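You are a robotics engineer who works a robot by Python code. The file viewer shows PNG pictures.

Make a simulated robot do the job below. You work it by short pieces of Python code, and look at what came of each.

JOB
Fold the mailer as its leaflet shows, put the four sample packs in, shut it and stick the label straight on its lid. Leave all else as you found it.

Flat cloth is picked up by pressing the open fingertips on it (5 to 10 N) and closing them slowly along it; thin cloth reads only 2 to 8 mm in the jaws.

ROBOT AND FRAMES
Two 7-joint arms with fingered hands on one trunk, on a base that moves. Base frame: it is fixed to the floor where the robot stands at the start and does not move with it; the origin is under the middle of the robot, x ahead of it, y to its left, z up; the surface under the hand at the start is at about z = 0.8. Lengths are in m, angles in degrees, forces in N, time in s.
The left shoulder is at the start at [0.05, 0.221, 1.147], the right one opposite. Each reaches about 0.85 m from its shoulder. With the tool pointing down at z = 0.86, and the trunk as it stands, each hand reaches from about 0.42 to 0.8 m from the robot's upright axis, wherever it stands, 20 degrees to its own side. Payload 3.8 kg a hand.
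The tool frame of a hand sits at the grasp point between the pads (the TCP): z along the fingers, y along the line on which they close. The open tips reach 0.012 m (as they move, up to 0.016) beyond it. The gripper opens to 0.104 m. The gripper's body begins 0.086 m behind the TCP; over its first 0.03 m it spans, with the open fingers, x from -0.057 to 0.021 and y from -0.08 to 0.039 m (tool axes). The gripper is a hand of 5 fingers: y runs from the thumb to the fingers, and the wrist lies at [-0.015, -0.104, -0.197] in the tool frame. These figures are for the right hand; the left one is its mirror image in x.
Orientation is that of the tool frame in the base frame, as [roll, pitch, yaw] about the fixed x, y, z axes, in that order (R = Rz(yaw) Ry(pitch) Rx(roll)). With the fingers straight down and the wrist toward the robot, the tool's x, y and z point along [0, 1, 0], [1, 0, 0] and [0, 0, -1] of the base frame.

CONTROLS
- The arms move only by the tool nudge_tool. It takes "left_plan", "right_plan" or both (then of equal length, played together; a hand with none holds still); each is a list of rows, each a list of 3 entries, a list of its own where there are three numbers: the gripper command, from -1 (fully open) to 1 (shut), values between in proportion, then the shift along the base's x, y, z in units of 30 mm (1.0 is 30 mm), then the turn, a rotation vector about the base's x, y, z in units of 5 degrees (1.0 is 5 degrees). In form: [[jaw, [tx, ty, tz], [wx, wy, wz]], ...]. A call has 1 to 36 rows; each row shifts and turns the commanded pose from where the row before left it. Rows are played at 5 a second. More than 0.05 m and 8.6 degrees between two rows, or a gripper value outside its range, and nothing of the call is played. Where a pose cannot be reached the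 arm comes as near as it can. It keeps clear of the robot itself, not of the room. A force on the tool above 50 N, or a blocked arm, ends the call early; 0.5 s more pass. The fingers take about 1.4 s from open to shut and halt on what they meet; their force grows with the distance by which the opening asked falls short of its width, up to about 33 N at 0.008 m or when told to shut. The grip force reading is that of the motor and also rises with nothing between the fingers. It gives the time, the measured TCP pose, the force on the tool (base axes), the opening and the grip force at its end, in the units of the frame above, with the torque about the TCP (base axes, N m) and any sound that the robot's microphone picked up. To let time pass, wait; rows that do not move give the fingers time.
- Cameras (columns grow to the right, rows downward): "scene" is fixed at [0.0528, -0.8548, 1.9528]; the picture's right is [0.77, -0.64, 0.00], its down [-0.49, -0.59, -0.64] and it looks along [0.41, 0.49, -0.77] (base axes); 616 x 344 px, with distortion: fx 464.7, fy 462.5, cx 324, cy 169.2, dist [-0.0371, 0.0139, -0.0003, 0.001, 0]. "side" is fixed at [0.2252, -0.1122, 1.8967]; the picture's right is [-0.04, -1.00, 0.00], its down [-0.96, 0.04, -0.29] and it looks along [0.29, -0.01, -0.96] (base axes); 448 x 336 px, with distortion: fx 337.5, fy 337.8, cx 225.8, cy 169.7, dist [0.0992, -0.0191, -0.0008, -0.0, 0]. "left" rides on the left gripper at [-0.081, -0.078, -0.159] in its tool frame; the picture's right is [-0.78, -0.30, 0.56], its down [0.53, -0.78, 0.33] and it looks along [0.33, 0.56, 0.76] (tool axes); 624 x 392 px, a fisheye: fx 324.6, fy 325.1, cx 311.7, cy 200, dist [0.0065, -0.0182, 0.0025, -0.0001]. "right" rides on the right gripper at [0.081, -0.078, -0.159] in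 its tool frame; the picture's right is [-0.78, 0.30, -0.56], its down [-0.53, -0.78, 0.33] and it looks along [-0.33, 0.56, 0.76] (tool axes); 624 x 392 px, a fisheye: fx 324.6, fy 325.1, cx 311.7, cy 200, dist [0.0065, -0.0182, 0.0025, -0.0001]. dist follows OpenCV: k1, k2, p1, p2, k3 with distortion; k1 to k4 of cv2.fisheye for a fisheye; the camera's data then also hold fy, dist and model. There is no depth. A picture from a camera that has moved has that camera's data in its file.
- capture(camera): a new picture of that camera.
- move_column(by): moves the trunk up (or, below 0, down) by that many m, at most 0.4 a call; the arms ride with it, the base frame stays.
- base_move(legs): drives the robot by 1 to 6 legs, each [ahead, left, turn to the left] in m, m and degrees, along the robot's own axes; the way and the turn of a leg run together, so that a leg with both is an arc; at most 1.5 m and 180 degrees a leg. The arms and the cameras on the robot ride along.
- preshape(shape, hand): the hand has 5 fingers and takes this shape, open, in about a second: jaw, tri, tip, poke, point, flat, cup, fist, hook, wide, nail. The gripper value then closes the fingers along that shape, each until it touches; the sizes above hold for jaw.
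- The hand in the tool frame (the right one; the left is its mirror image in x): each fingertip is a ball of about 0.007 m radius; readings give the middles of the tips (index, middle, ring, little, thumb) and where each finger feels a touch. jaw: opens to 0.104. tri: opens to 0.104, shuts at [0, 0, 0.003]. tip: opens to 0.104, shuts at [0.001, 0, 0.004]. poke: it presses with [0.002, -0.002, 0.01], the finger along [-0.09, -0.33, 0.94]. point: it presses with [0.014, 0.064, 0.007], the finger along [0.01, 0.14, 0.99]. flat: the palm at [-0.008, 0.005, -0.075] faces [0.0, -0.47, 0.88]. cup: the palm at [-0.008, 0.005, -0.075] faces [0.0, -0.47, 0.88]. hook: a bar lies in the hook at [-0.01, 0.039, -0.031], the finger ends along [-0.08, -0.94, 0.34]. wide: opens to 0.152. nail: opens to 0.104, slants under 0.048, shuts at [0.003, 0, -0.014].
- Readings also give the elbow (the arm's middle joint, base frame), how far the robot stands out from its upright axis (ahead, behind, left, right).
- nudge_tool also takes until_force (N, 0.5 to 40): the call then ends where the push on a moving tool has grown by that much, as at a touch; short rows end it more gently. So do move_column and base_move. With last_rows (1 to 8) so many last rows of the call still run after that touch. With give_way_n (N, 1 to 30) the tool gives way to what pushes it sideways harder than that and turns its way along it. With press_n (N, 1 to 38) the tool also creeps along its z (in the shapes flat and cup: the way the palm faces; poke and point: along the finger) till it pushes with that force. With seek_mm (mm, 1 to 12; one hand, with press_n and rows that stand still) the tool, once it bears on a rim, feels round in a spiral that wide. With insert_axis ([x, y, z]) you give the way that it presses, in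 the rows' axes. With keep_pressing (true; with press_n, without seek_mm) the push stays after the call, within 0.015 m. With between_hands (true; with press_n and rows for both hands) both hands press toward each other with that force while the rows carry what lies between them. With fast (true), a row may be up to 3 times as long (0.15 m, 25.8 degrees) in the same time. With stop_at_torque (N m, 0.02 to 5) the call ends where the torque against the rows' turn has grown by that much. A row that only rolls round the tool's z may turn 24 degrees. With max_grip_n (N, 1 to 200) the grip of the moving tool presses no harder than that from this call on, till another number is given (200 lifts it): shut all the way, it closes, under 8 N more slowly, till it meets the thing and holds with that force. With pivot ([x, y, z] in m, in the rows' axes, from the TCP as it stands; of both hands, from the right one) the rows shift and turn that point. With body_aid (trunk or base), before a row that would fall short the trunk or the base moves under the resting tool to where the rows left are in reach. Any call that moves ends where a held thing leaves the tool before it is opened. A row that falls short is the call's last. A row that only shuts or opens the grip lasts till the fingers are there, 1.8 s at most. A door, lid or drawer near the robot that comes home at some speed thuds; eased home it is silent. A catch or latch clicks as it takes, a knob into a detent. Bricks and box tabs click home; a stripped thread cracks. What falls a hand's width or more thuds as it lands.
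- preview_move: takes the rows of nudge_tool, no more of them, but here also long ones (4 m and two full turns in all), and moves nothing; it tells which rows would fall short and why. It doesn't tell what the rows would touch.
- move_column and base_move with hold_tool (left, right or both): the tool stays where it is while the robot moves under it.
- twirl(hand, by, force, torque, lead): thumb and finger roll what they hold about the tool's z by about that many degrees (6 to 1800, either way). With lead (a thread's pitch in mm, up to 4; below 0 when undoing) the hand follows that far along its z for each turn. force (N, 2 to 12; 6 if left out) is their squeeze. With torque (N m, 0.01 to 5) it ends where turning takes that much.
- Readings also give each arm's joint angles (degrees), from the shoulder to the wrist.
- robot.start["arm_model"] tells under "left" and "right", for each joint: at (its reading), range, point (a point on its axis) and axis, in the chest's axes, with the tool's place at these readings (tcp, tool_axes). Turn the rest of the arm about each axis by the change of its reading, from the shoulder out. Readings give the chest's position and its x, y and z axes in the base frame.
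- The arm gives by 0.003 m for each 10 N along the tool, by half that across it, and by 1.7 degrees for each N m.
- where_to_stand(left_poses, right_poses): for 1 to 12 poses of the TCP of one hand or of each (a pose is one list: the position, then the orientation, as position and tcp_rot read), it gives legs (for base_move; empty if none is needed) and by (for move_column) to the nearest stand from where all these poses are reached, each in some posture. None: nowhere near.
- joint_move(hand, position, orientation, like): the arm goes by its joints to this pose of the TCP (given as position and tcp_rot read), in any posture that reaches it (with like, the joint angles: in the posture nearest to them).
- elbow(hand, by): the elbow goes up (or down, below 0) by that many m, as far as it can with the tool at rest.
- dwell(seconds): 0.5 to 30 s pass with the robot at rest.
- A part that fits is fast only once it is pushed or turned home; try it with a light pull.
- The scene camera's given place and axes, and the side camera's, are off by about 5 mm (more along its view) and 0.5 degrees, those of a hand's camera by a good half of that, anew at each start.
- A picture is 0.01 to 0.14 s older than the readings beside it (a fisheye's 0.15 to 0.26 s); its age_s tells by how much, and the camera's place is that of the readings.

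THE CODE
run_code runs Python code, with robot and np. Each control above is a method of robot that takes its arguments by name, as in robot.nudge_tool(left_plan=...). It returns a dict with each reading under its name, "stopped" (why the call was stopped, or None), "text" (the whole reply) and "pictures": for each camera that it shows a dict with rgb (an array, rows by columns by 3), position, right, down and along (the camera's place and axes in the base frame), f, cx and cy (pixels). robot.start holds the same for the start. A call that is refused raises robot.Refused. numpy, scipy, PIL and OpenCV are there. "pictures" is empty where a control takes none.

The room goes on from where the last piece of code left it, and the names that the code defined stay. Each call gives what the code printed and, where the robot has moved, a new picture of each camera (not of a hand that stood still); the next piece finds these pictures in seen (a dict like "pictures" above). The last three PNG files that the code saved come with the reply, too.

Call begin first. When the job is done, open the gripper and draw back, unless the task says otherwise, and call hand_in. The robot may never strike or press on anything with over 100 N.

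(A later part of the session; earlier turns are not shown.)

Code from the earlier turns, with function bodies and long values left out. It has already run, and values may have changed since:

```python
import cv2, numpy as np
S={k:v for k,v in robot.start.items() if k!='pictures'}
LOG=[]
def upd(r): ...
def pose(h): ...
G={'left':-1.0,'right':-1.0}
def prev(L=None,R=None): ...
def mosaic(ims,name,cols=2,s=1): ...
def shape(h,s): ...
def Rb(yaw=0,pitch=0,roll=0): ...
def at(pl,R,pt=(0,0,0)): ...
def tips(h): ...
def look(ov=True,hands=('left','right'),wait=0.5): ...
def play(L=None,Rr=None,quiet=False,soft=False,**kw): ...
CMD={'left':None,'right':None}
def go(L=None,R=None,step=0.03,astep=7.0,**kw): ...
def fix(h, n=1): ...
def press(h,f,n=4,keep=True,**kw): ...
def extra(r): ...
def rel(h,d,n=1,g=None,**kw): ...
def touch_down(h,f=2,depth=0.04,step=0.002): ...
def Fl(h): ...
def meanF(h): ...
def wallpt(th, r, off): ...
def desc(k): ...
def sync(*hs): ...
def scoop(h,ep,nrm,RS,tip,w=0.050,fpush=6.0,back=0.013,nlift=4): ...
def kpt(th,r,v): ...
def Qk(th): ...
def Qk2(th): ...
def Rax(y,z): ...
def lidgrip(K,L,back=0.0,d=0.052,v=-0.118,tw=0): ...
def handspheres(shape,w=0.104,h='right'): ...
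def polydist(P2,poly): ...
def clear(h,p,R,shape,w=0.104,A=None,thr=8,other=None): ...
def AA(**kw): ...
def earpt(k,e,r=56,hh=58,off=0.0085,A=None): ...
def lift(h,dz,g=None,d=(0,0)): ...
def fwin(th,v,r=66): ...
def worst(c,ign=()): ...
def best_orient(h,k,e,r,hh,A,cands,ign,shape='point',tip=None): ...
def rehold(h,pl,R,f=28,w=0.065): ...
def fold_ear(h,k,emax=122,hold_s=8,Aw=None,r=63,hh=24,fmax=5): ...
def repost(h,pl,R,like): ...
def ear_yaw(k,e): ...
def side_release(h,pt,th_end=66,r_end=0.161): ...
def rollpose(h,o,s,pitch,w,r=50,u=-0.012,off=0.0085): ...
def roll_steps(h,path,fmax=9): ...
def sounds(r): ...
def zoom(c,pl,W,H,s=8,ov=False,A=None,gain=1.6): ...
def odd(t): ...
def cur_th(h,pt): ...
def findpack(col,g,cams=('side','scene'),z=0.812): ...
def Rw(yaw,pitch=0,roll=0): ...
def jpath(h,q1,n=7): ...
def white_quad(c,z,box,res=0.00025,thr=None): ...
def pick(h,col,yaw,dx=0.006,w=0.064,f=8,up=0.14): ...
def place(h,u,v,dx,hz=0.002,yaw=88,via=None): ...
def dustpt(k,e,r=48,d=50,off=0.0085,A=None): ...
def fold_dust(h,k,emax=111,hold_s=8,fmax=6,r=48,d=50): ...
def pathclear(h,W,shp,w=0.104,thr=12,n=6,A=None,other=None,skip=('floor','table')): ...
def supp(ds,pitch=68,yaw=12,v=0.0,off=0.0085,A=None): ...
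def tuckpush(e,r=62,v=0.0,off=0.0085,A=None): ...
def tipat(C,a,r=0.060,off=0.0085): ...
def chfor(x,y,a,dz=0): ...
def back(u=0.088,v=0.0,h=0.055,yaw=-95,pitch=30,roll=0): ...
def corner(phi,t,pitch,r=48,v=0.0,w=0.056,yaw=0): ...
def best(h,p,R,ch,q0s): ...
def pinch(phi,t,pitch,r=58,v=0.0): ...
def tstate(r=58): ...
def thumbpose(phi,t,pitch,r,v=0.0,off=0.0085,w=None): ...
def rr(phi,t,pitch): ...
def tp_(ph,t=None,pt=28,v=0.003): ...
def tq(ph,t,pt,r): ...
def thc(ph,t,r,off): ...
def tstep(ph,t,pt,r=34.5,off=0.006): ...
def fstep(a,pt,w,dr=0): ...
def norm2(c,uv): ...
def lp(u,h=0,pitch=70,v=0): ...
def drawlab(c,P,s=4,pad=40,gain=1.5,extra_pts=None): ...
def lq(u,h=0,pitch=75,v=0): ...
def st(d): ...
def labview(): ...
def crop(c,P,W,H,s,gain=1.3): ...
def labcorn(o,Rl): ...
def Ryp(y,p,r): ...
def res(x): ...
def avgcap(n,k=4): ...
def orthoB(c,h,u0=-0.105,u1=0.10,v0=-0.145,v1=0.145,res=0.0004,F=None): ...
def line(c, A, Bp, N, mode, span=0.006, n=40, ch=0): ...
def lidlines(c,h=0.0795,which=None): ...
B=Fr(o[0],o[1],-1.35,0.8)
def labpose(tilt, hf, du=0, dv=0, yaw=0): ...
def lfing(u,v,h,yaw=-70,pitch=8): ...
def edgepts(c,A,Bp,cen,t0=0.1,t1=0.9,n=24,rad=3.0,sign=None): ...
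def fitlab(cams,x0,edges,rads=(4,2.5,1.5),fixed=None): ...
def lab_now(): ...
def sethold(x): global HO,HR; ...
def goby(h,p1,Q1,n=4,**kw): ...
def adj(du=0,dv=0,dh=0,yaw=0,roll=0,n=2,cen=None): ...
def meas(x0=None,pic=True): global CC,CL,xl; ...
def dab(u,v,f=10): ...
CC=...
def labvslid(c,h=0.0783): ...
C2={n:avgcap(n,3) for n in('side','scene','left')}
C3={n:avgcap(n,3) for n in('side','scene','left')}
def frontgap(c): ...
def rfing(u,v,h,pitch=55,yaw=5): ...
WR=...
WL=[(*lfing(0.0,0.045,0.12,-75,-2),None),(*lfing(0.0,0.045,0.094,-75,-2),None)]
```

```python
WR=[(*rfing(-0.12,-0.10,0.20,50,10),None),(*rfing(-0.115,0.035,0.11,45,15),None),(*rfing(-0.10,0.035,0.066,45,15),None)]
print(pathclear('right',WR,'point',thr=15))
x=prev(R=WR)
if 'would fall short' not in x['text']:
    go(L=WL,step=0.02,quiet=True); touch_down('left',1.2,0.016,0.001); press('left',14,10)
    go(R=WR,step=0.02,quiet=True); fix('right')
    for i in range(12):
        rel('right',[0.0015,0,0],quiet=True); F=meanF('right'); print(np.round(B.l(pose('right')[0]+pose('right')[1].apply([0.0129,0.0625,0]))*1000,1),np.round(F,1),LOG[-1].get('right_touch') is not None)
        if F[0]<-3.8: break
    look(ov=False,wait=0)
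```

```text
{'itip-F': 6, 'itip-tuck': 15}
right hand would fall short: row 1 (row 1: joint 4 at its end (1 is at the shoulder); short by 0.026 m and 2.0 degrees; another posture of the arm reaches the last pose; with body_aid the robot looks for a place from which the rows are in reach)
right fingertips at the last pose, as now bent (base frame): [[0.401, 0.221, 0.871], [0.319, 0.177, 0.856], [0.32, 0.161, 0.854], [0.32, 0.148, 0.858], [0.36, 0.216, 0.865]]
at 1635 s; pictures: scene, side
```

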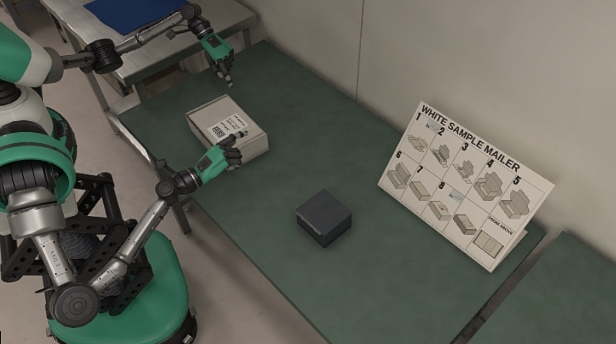

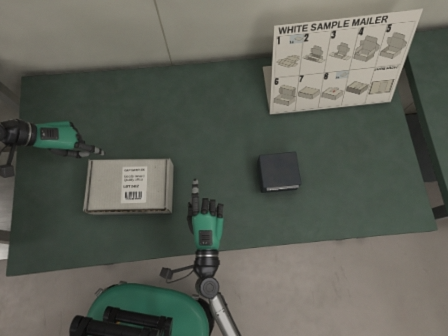

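```python
WR=[(*rfing(-0.10,-0.08,0.15,52,5),None),(*rfing(-0.112,0.035,0.10,48,10),None),(*rfing(-0.10,0.035,0.066,46,10),None)]
print(pathclear('right',WR,'point',thr=15))
x=prev(R=WR)
if 'would fall short' not in x['text']:
    go(R=WR,step=0.02,quiet=True); fix('right')
    go(L=WL,step=0.02,quiet=True); touch_down('left',1.2,0.016,0.001); press('left',14,10)
    for i in range(12):
        rel('right',[0.0015,0,0],quiet=True); F=meanF('right'); print(np.round(B.l(pose('right')[0]+pose('right')[1].apply([0.0129,0.0625,0]))*1000,1),np.round(F,1),LOG[-1].get('right_touch') is not None)
        if F[0]<-3.8: break
    look(ov=False,wait=0)
```

```text
{'itip-F': 6, 'itip-tuck': 15}
every row is in reach
right fingertips at the last pose, as now bent (base frame): [[0.401, 0.221, 0.871], [0.315, 0.184, 0.855], [0.316, 0.168, 0.853], [0.314, 0.155, 0.856], [0.36, 0.22, 0.864]]
  R loc=[-140.2   14.8   19.9] ypr=[10.1 46.  -0.1] F=[ 0.3  1.3 -0.7] T=[0.03, 0.01, -0.01] open=0.0000 gf=0.0 q=[  -9   20  -43  120  117   28 -113]
     idx [-99.4  36.   66.2] thb [-141.5   32.7   60.8] touch {}
  STOPPED stopped in row 12 (left hand): the force on the tool changed by as much as was asked; the 
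  L loc=[ -2.9 109.4  84.4] ypr=[-74.9  -0.3   0. ] F=[-1.5  5.2 13.2] T=[-0.88, -0.05, -0.09] open=0.0001 gf=0.1 q=[ 45  37 -32  96  70 -79 -32]
     idx [ 0.1 45.4 85. ] thb [-11.5  75.4 111. ] touch {'i': [3, 41, 79]}
[-101.    35.6   65.7] [-0.3  0.1  0.3] False
[-98.2  35.9  65.2] [ 0.1 -0.1  0.1] False
[-94.5  35.3  64.6] [-0.3  0.   0.1] False
[-93.7  35.3  65.9] [-0.2 -0.1  0.1] False
[-92.6  35.5  65.3] [-1.1 -0.6 -0.4] True
[-92.1  35.5  65.3] [-2.5 -0.1 -0.3] True
[-91.3  35.6  64.5] [-2.5  0.7  0.2] True
[-89.5  34.8  65.8] [-2.4  0.7 -0.5] True
[-87.9  35.8  66.5] [-4.8  0.5 -0.2] True
at 1658 s; pictures: scene, right, left, side, a.png, b.png, c.png
```

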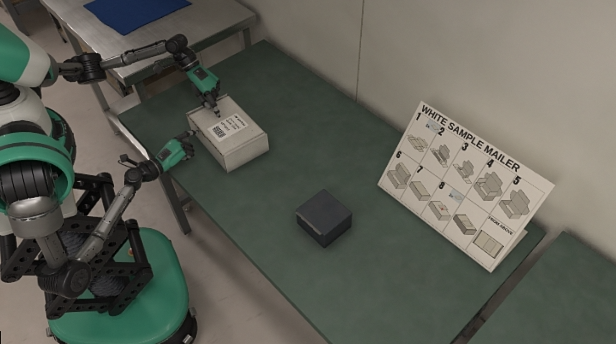

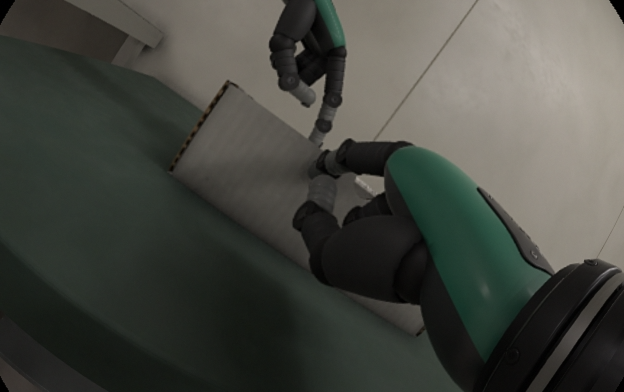

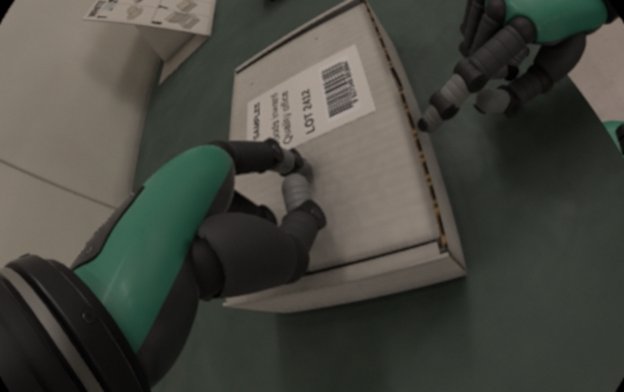

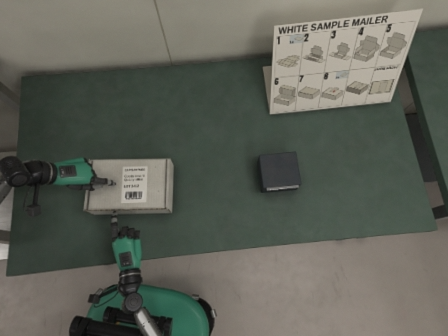

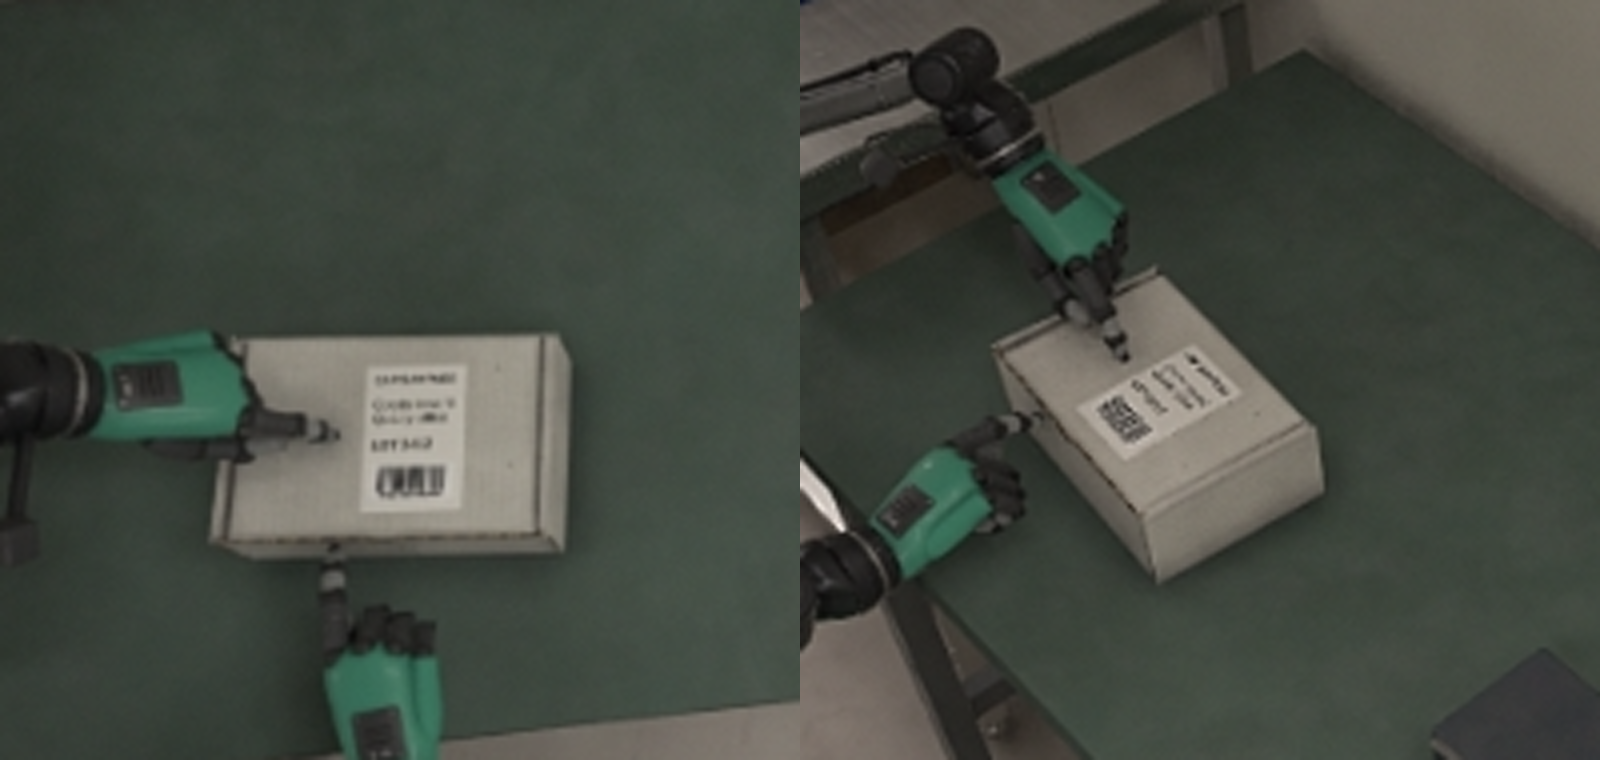

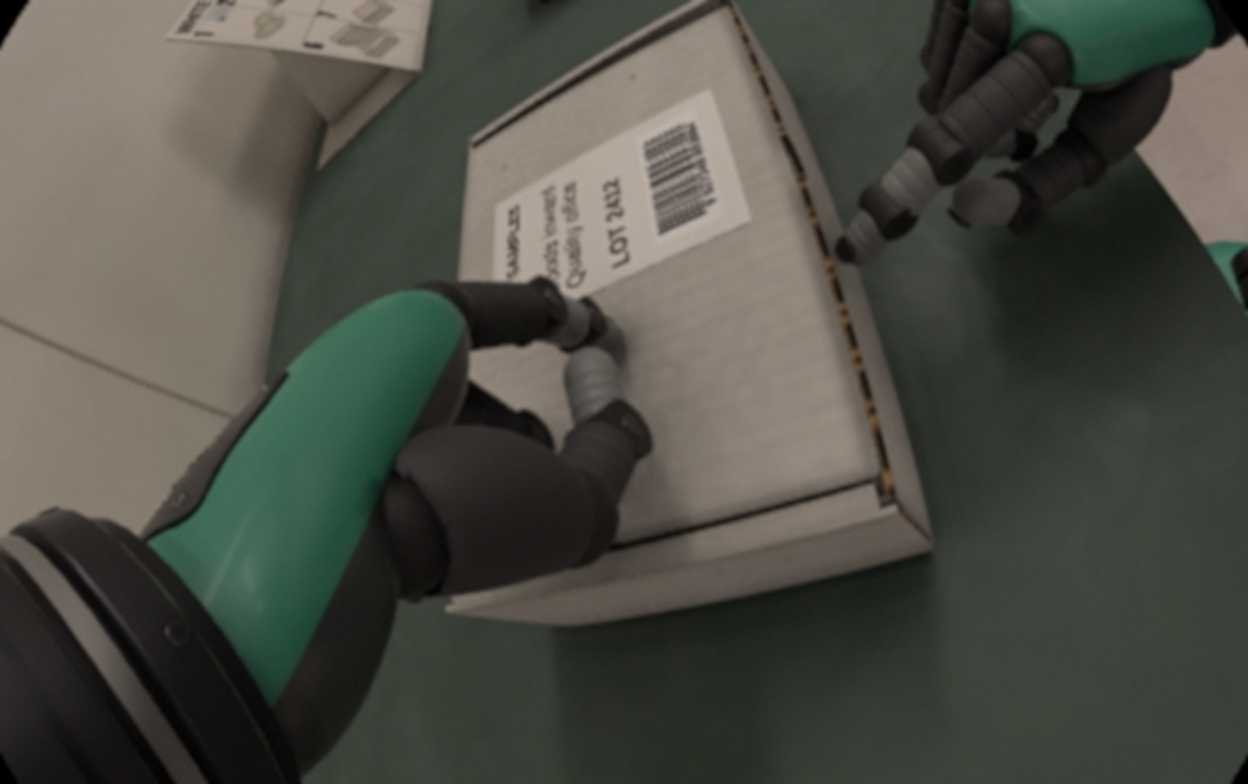

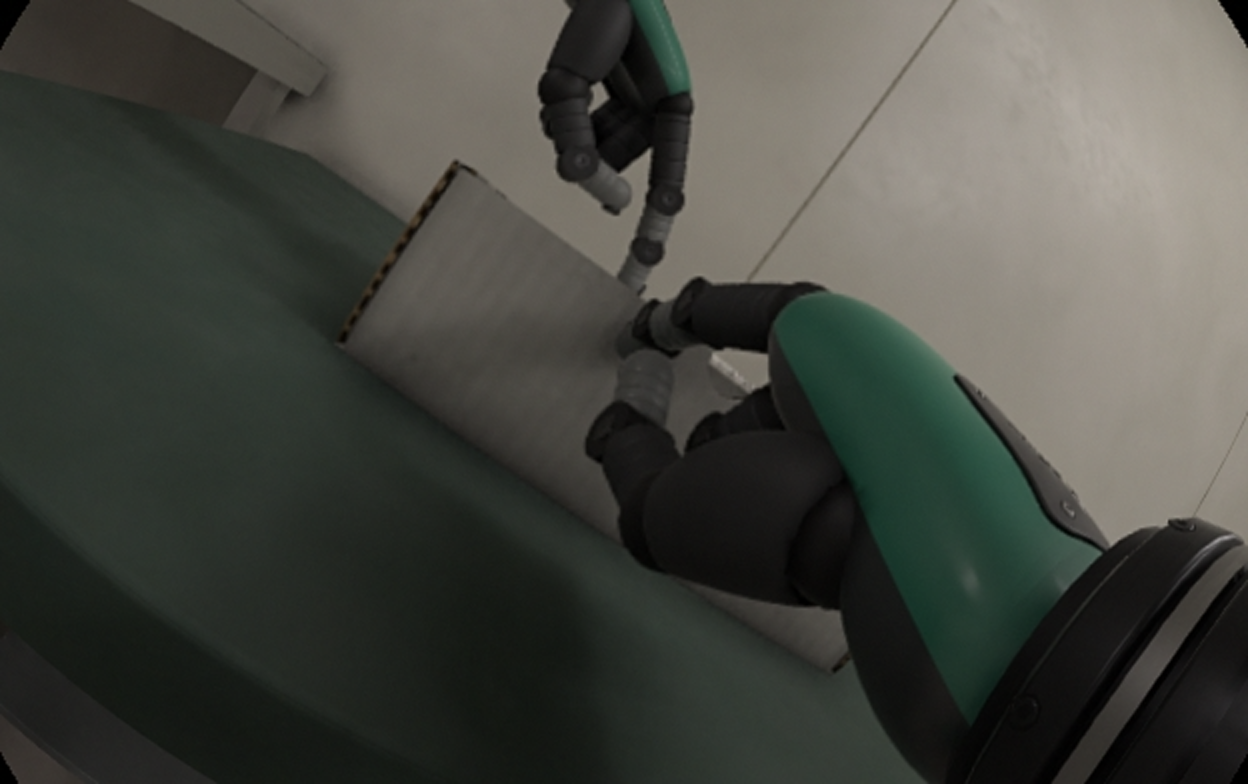

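```python
r=upd(robot.dwell(seconds=30)); print(r.get('right_mean force'),r.get('left_mean force'),r.get('heard'))
rel('right',[-0.02,0,0],n=8,quiet=True)
lift('left',0.016)
go(L=[(*lfing(0.07,0.05,0.17,-80,5),None)],step=0.02,quiet=True); upd(robot.dwell(seconds=3)); C4={n:avgcap(n,3) for n in('side','scene','left')}
print('front wall top edge at u',frontgap(C4['left'])); labvslid(C4['left']); labvslid(C4['side'])
mosaic([np.clip(orthoB(k['left'],0.0783)[0]*1.4,0,255).astype(np.uint8) for k in(C3,C4)],'a.png')
```

```text
[-5.0, -0.35, -0.68] [1.24, 1.91, 14.28] None
front wall top edge at u -77.2
lid du 2.7 yaw -0.04 | label centre u -2.7 v -18.7 | label yaw to lid: sides 0.33 ends 0.62
lid du 2.4 yaw 0.16 | label centre u -3.2 v -19.3 | label yaw to lid: sides 0.92 ends 1.40
at 1697 s; pictures: scene, right, left, side, a.png
```

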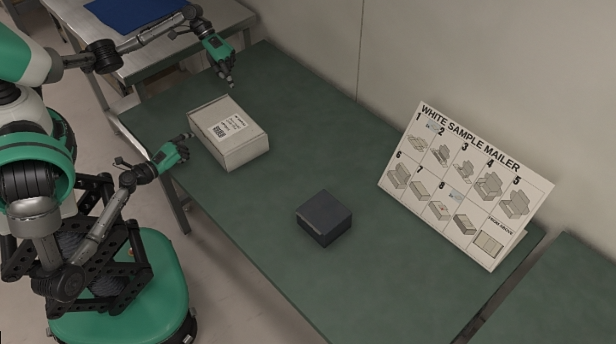

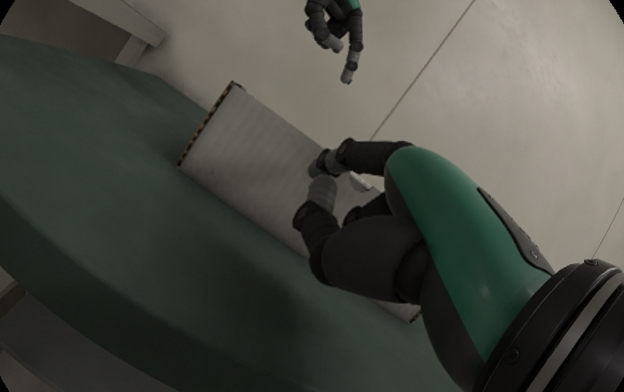

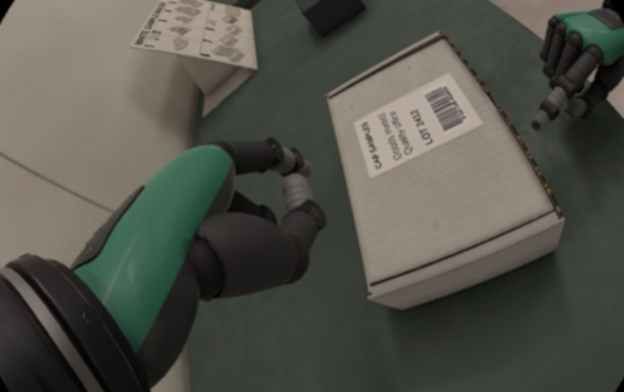

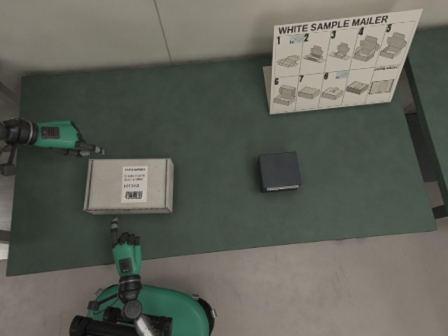

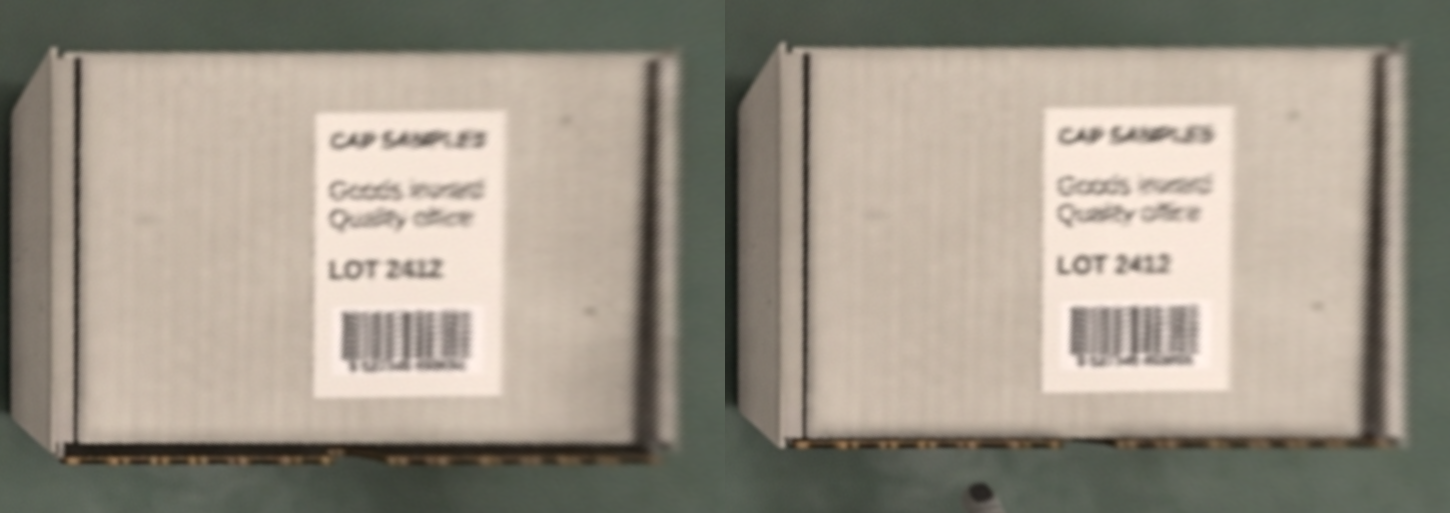

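```python
CMD['left']=None; CMD['right']=None
WR=[(*rfing(-0.115,0.035,0.11,46,10),None),(*rfing(-0.10,-0.08,0.15,50,5),None),(*rfing(-0.06,-0.22,0.21,45,0),None)]
WL=[(*lfing(0.04,0.12,0.24,-60,15),None)]
x=prev(R=WR); y=prev(L=WL)
if 'would fall short' not in x['text']: go(R=WR,step=0.02,quiet=True)
if 'would fall short' not in y['text']: go(L=WL,step=0.02,quiet=True)
r=upd(robot.base_move(legs=[[-0.22,-0.05,0]])); extra(r); print(S['robot x, y, heading'])
shape('left','jaw'); shape('right','jaw')
r=upd(robot.dwell(seconds=20)); print(r.get('heard'),pose('left')[0],pose('right')[0])
C5={n:avgcap(n,3) for n in('side','scene')}; labvslid(C5['side'])
st0=robot.start['pictures']
up=lambda a,s: cv2.resize(np.clip(a,0,255).astype(np.uint8),None,fx=s,fy=s,interpolation=cv2.INTER_CUBIC)
mosaic([up(st0['side']['rgb'],1.75),up(C5['side']['rgb'],1.75)],'a.png')
mosaic([zoom(C5['side'],[0,0,0.05],130,100,6,gain=1.3),zoom(C5['scene'],[0,0,0.05],130,100,6,gain=1.3)],'b.png')
```

```text
every row is in reach
right fingertips at the last pose, as now bent (base frame): [[0.435, -0.034, 1.012], [0.344, -0.055, 1.003], [0.338, -0.071, 1.005], [0.335, -0.083, 1.008], [0.393, -0.029, 1.008]]
every row is in reach
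left fingertips at the last pose, as now bent (base frame): [[0.539, 0.3, 1.042], [0.521, 0.383, 1.079], [0.532, 0.394, 1.084], [0.542, 0.401, 1.088], [0.518, 0.331, 1.06]]
[-0.2719, 0.2617, -12.5]
left jaw 0.0937 [[-0.0061, 0.0566, 0.004], [0.0109, 0.049, 0.0039], [0.0266, 0.055, 0.0006], [0.0439, 0.0471, -0.0141], [-0.0012, -0.0536, 0.0037]]
right jaw 0.095 [[0.0073, 0.0586, 0.0014], [-0.0107, 0.0554, 0.0035], [-0.0283, 0.0543, 0.0003], [-0.0433, 0.0474, -0.0153], [0.0014, -0.0563, 0.0029]]
None [0.2966 0.3558 1.0259] [ 0.1665 -0.0509  0.9675]
lid du 2.5 yaw 0.15 | label centre u -3.3 v -19.3 | label yaw to lid: sides 0.94 ends 1.31
at 1728 s; pictures: scene, right, left, side, a.png, b.png
```

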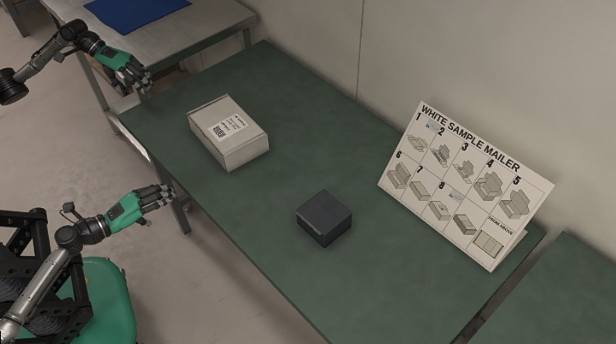

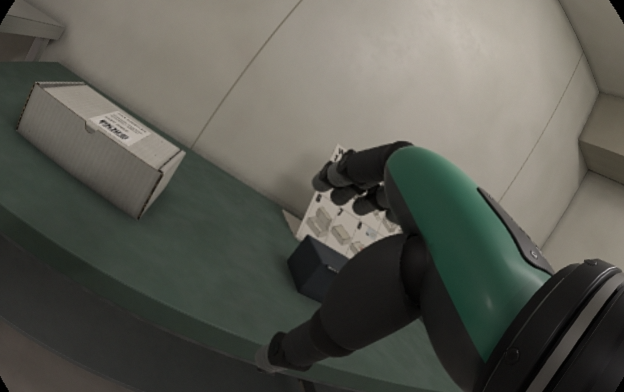

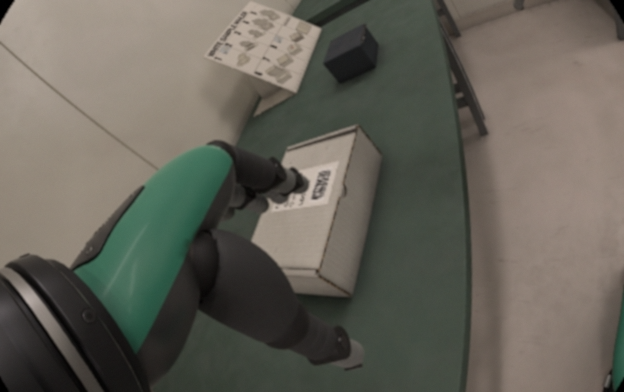

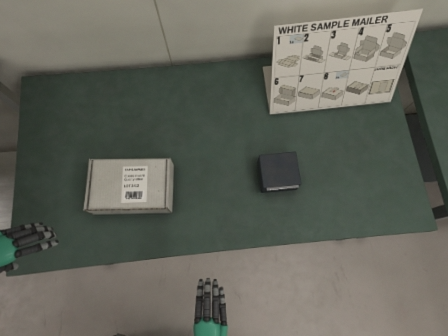

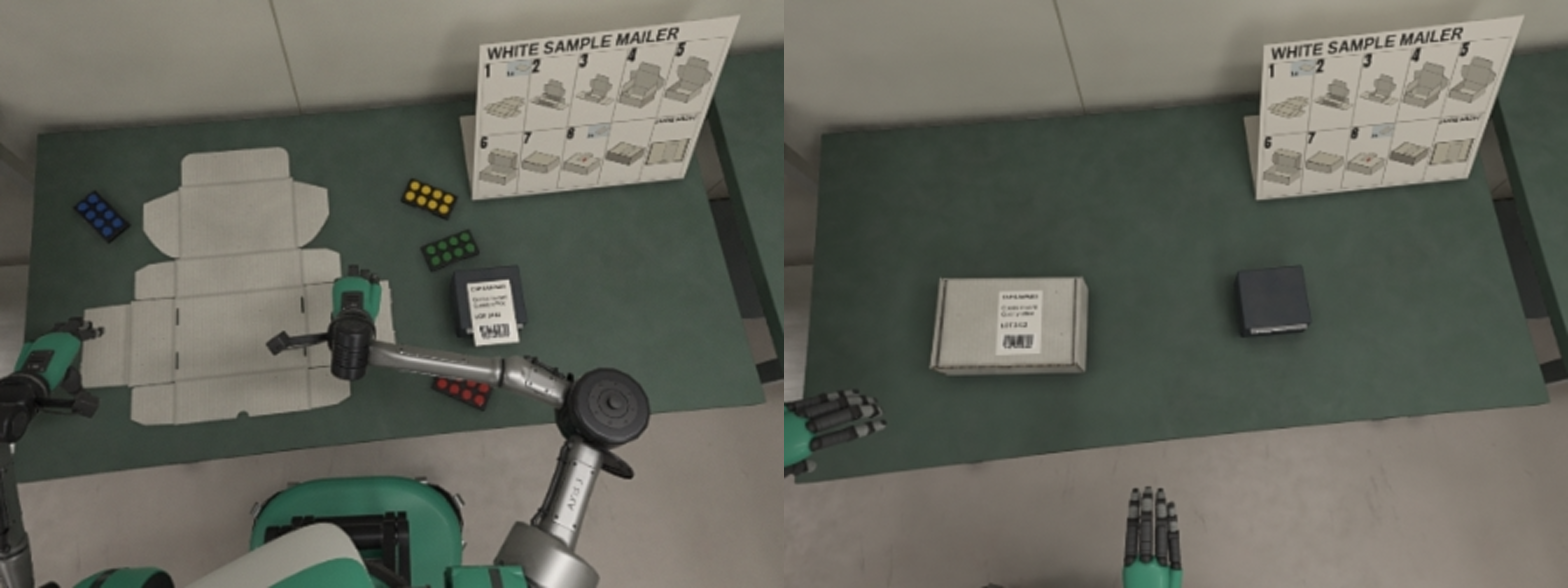

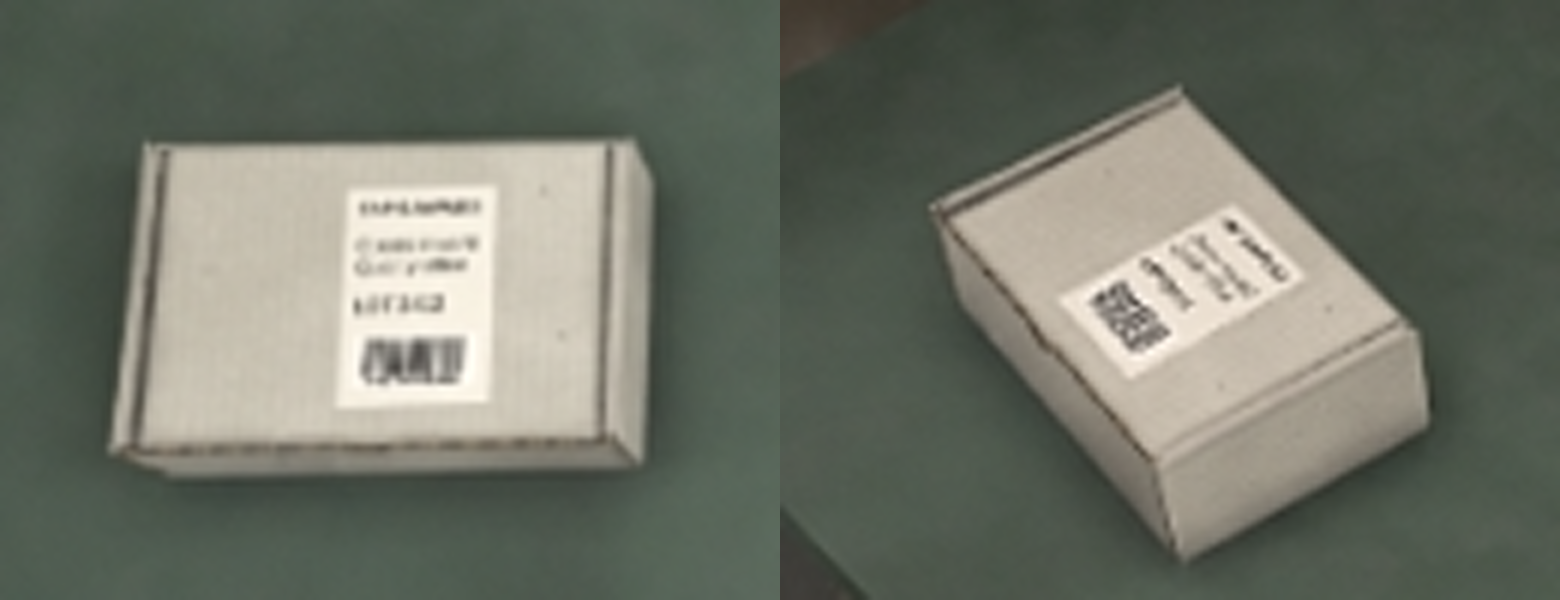

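Request:
hand_in()

```text
Handed in.
```

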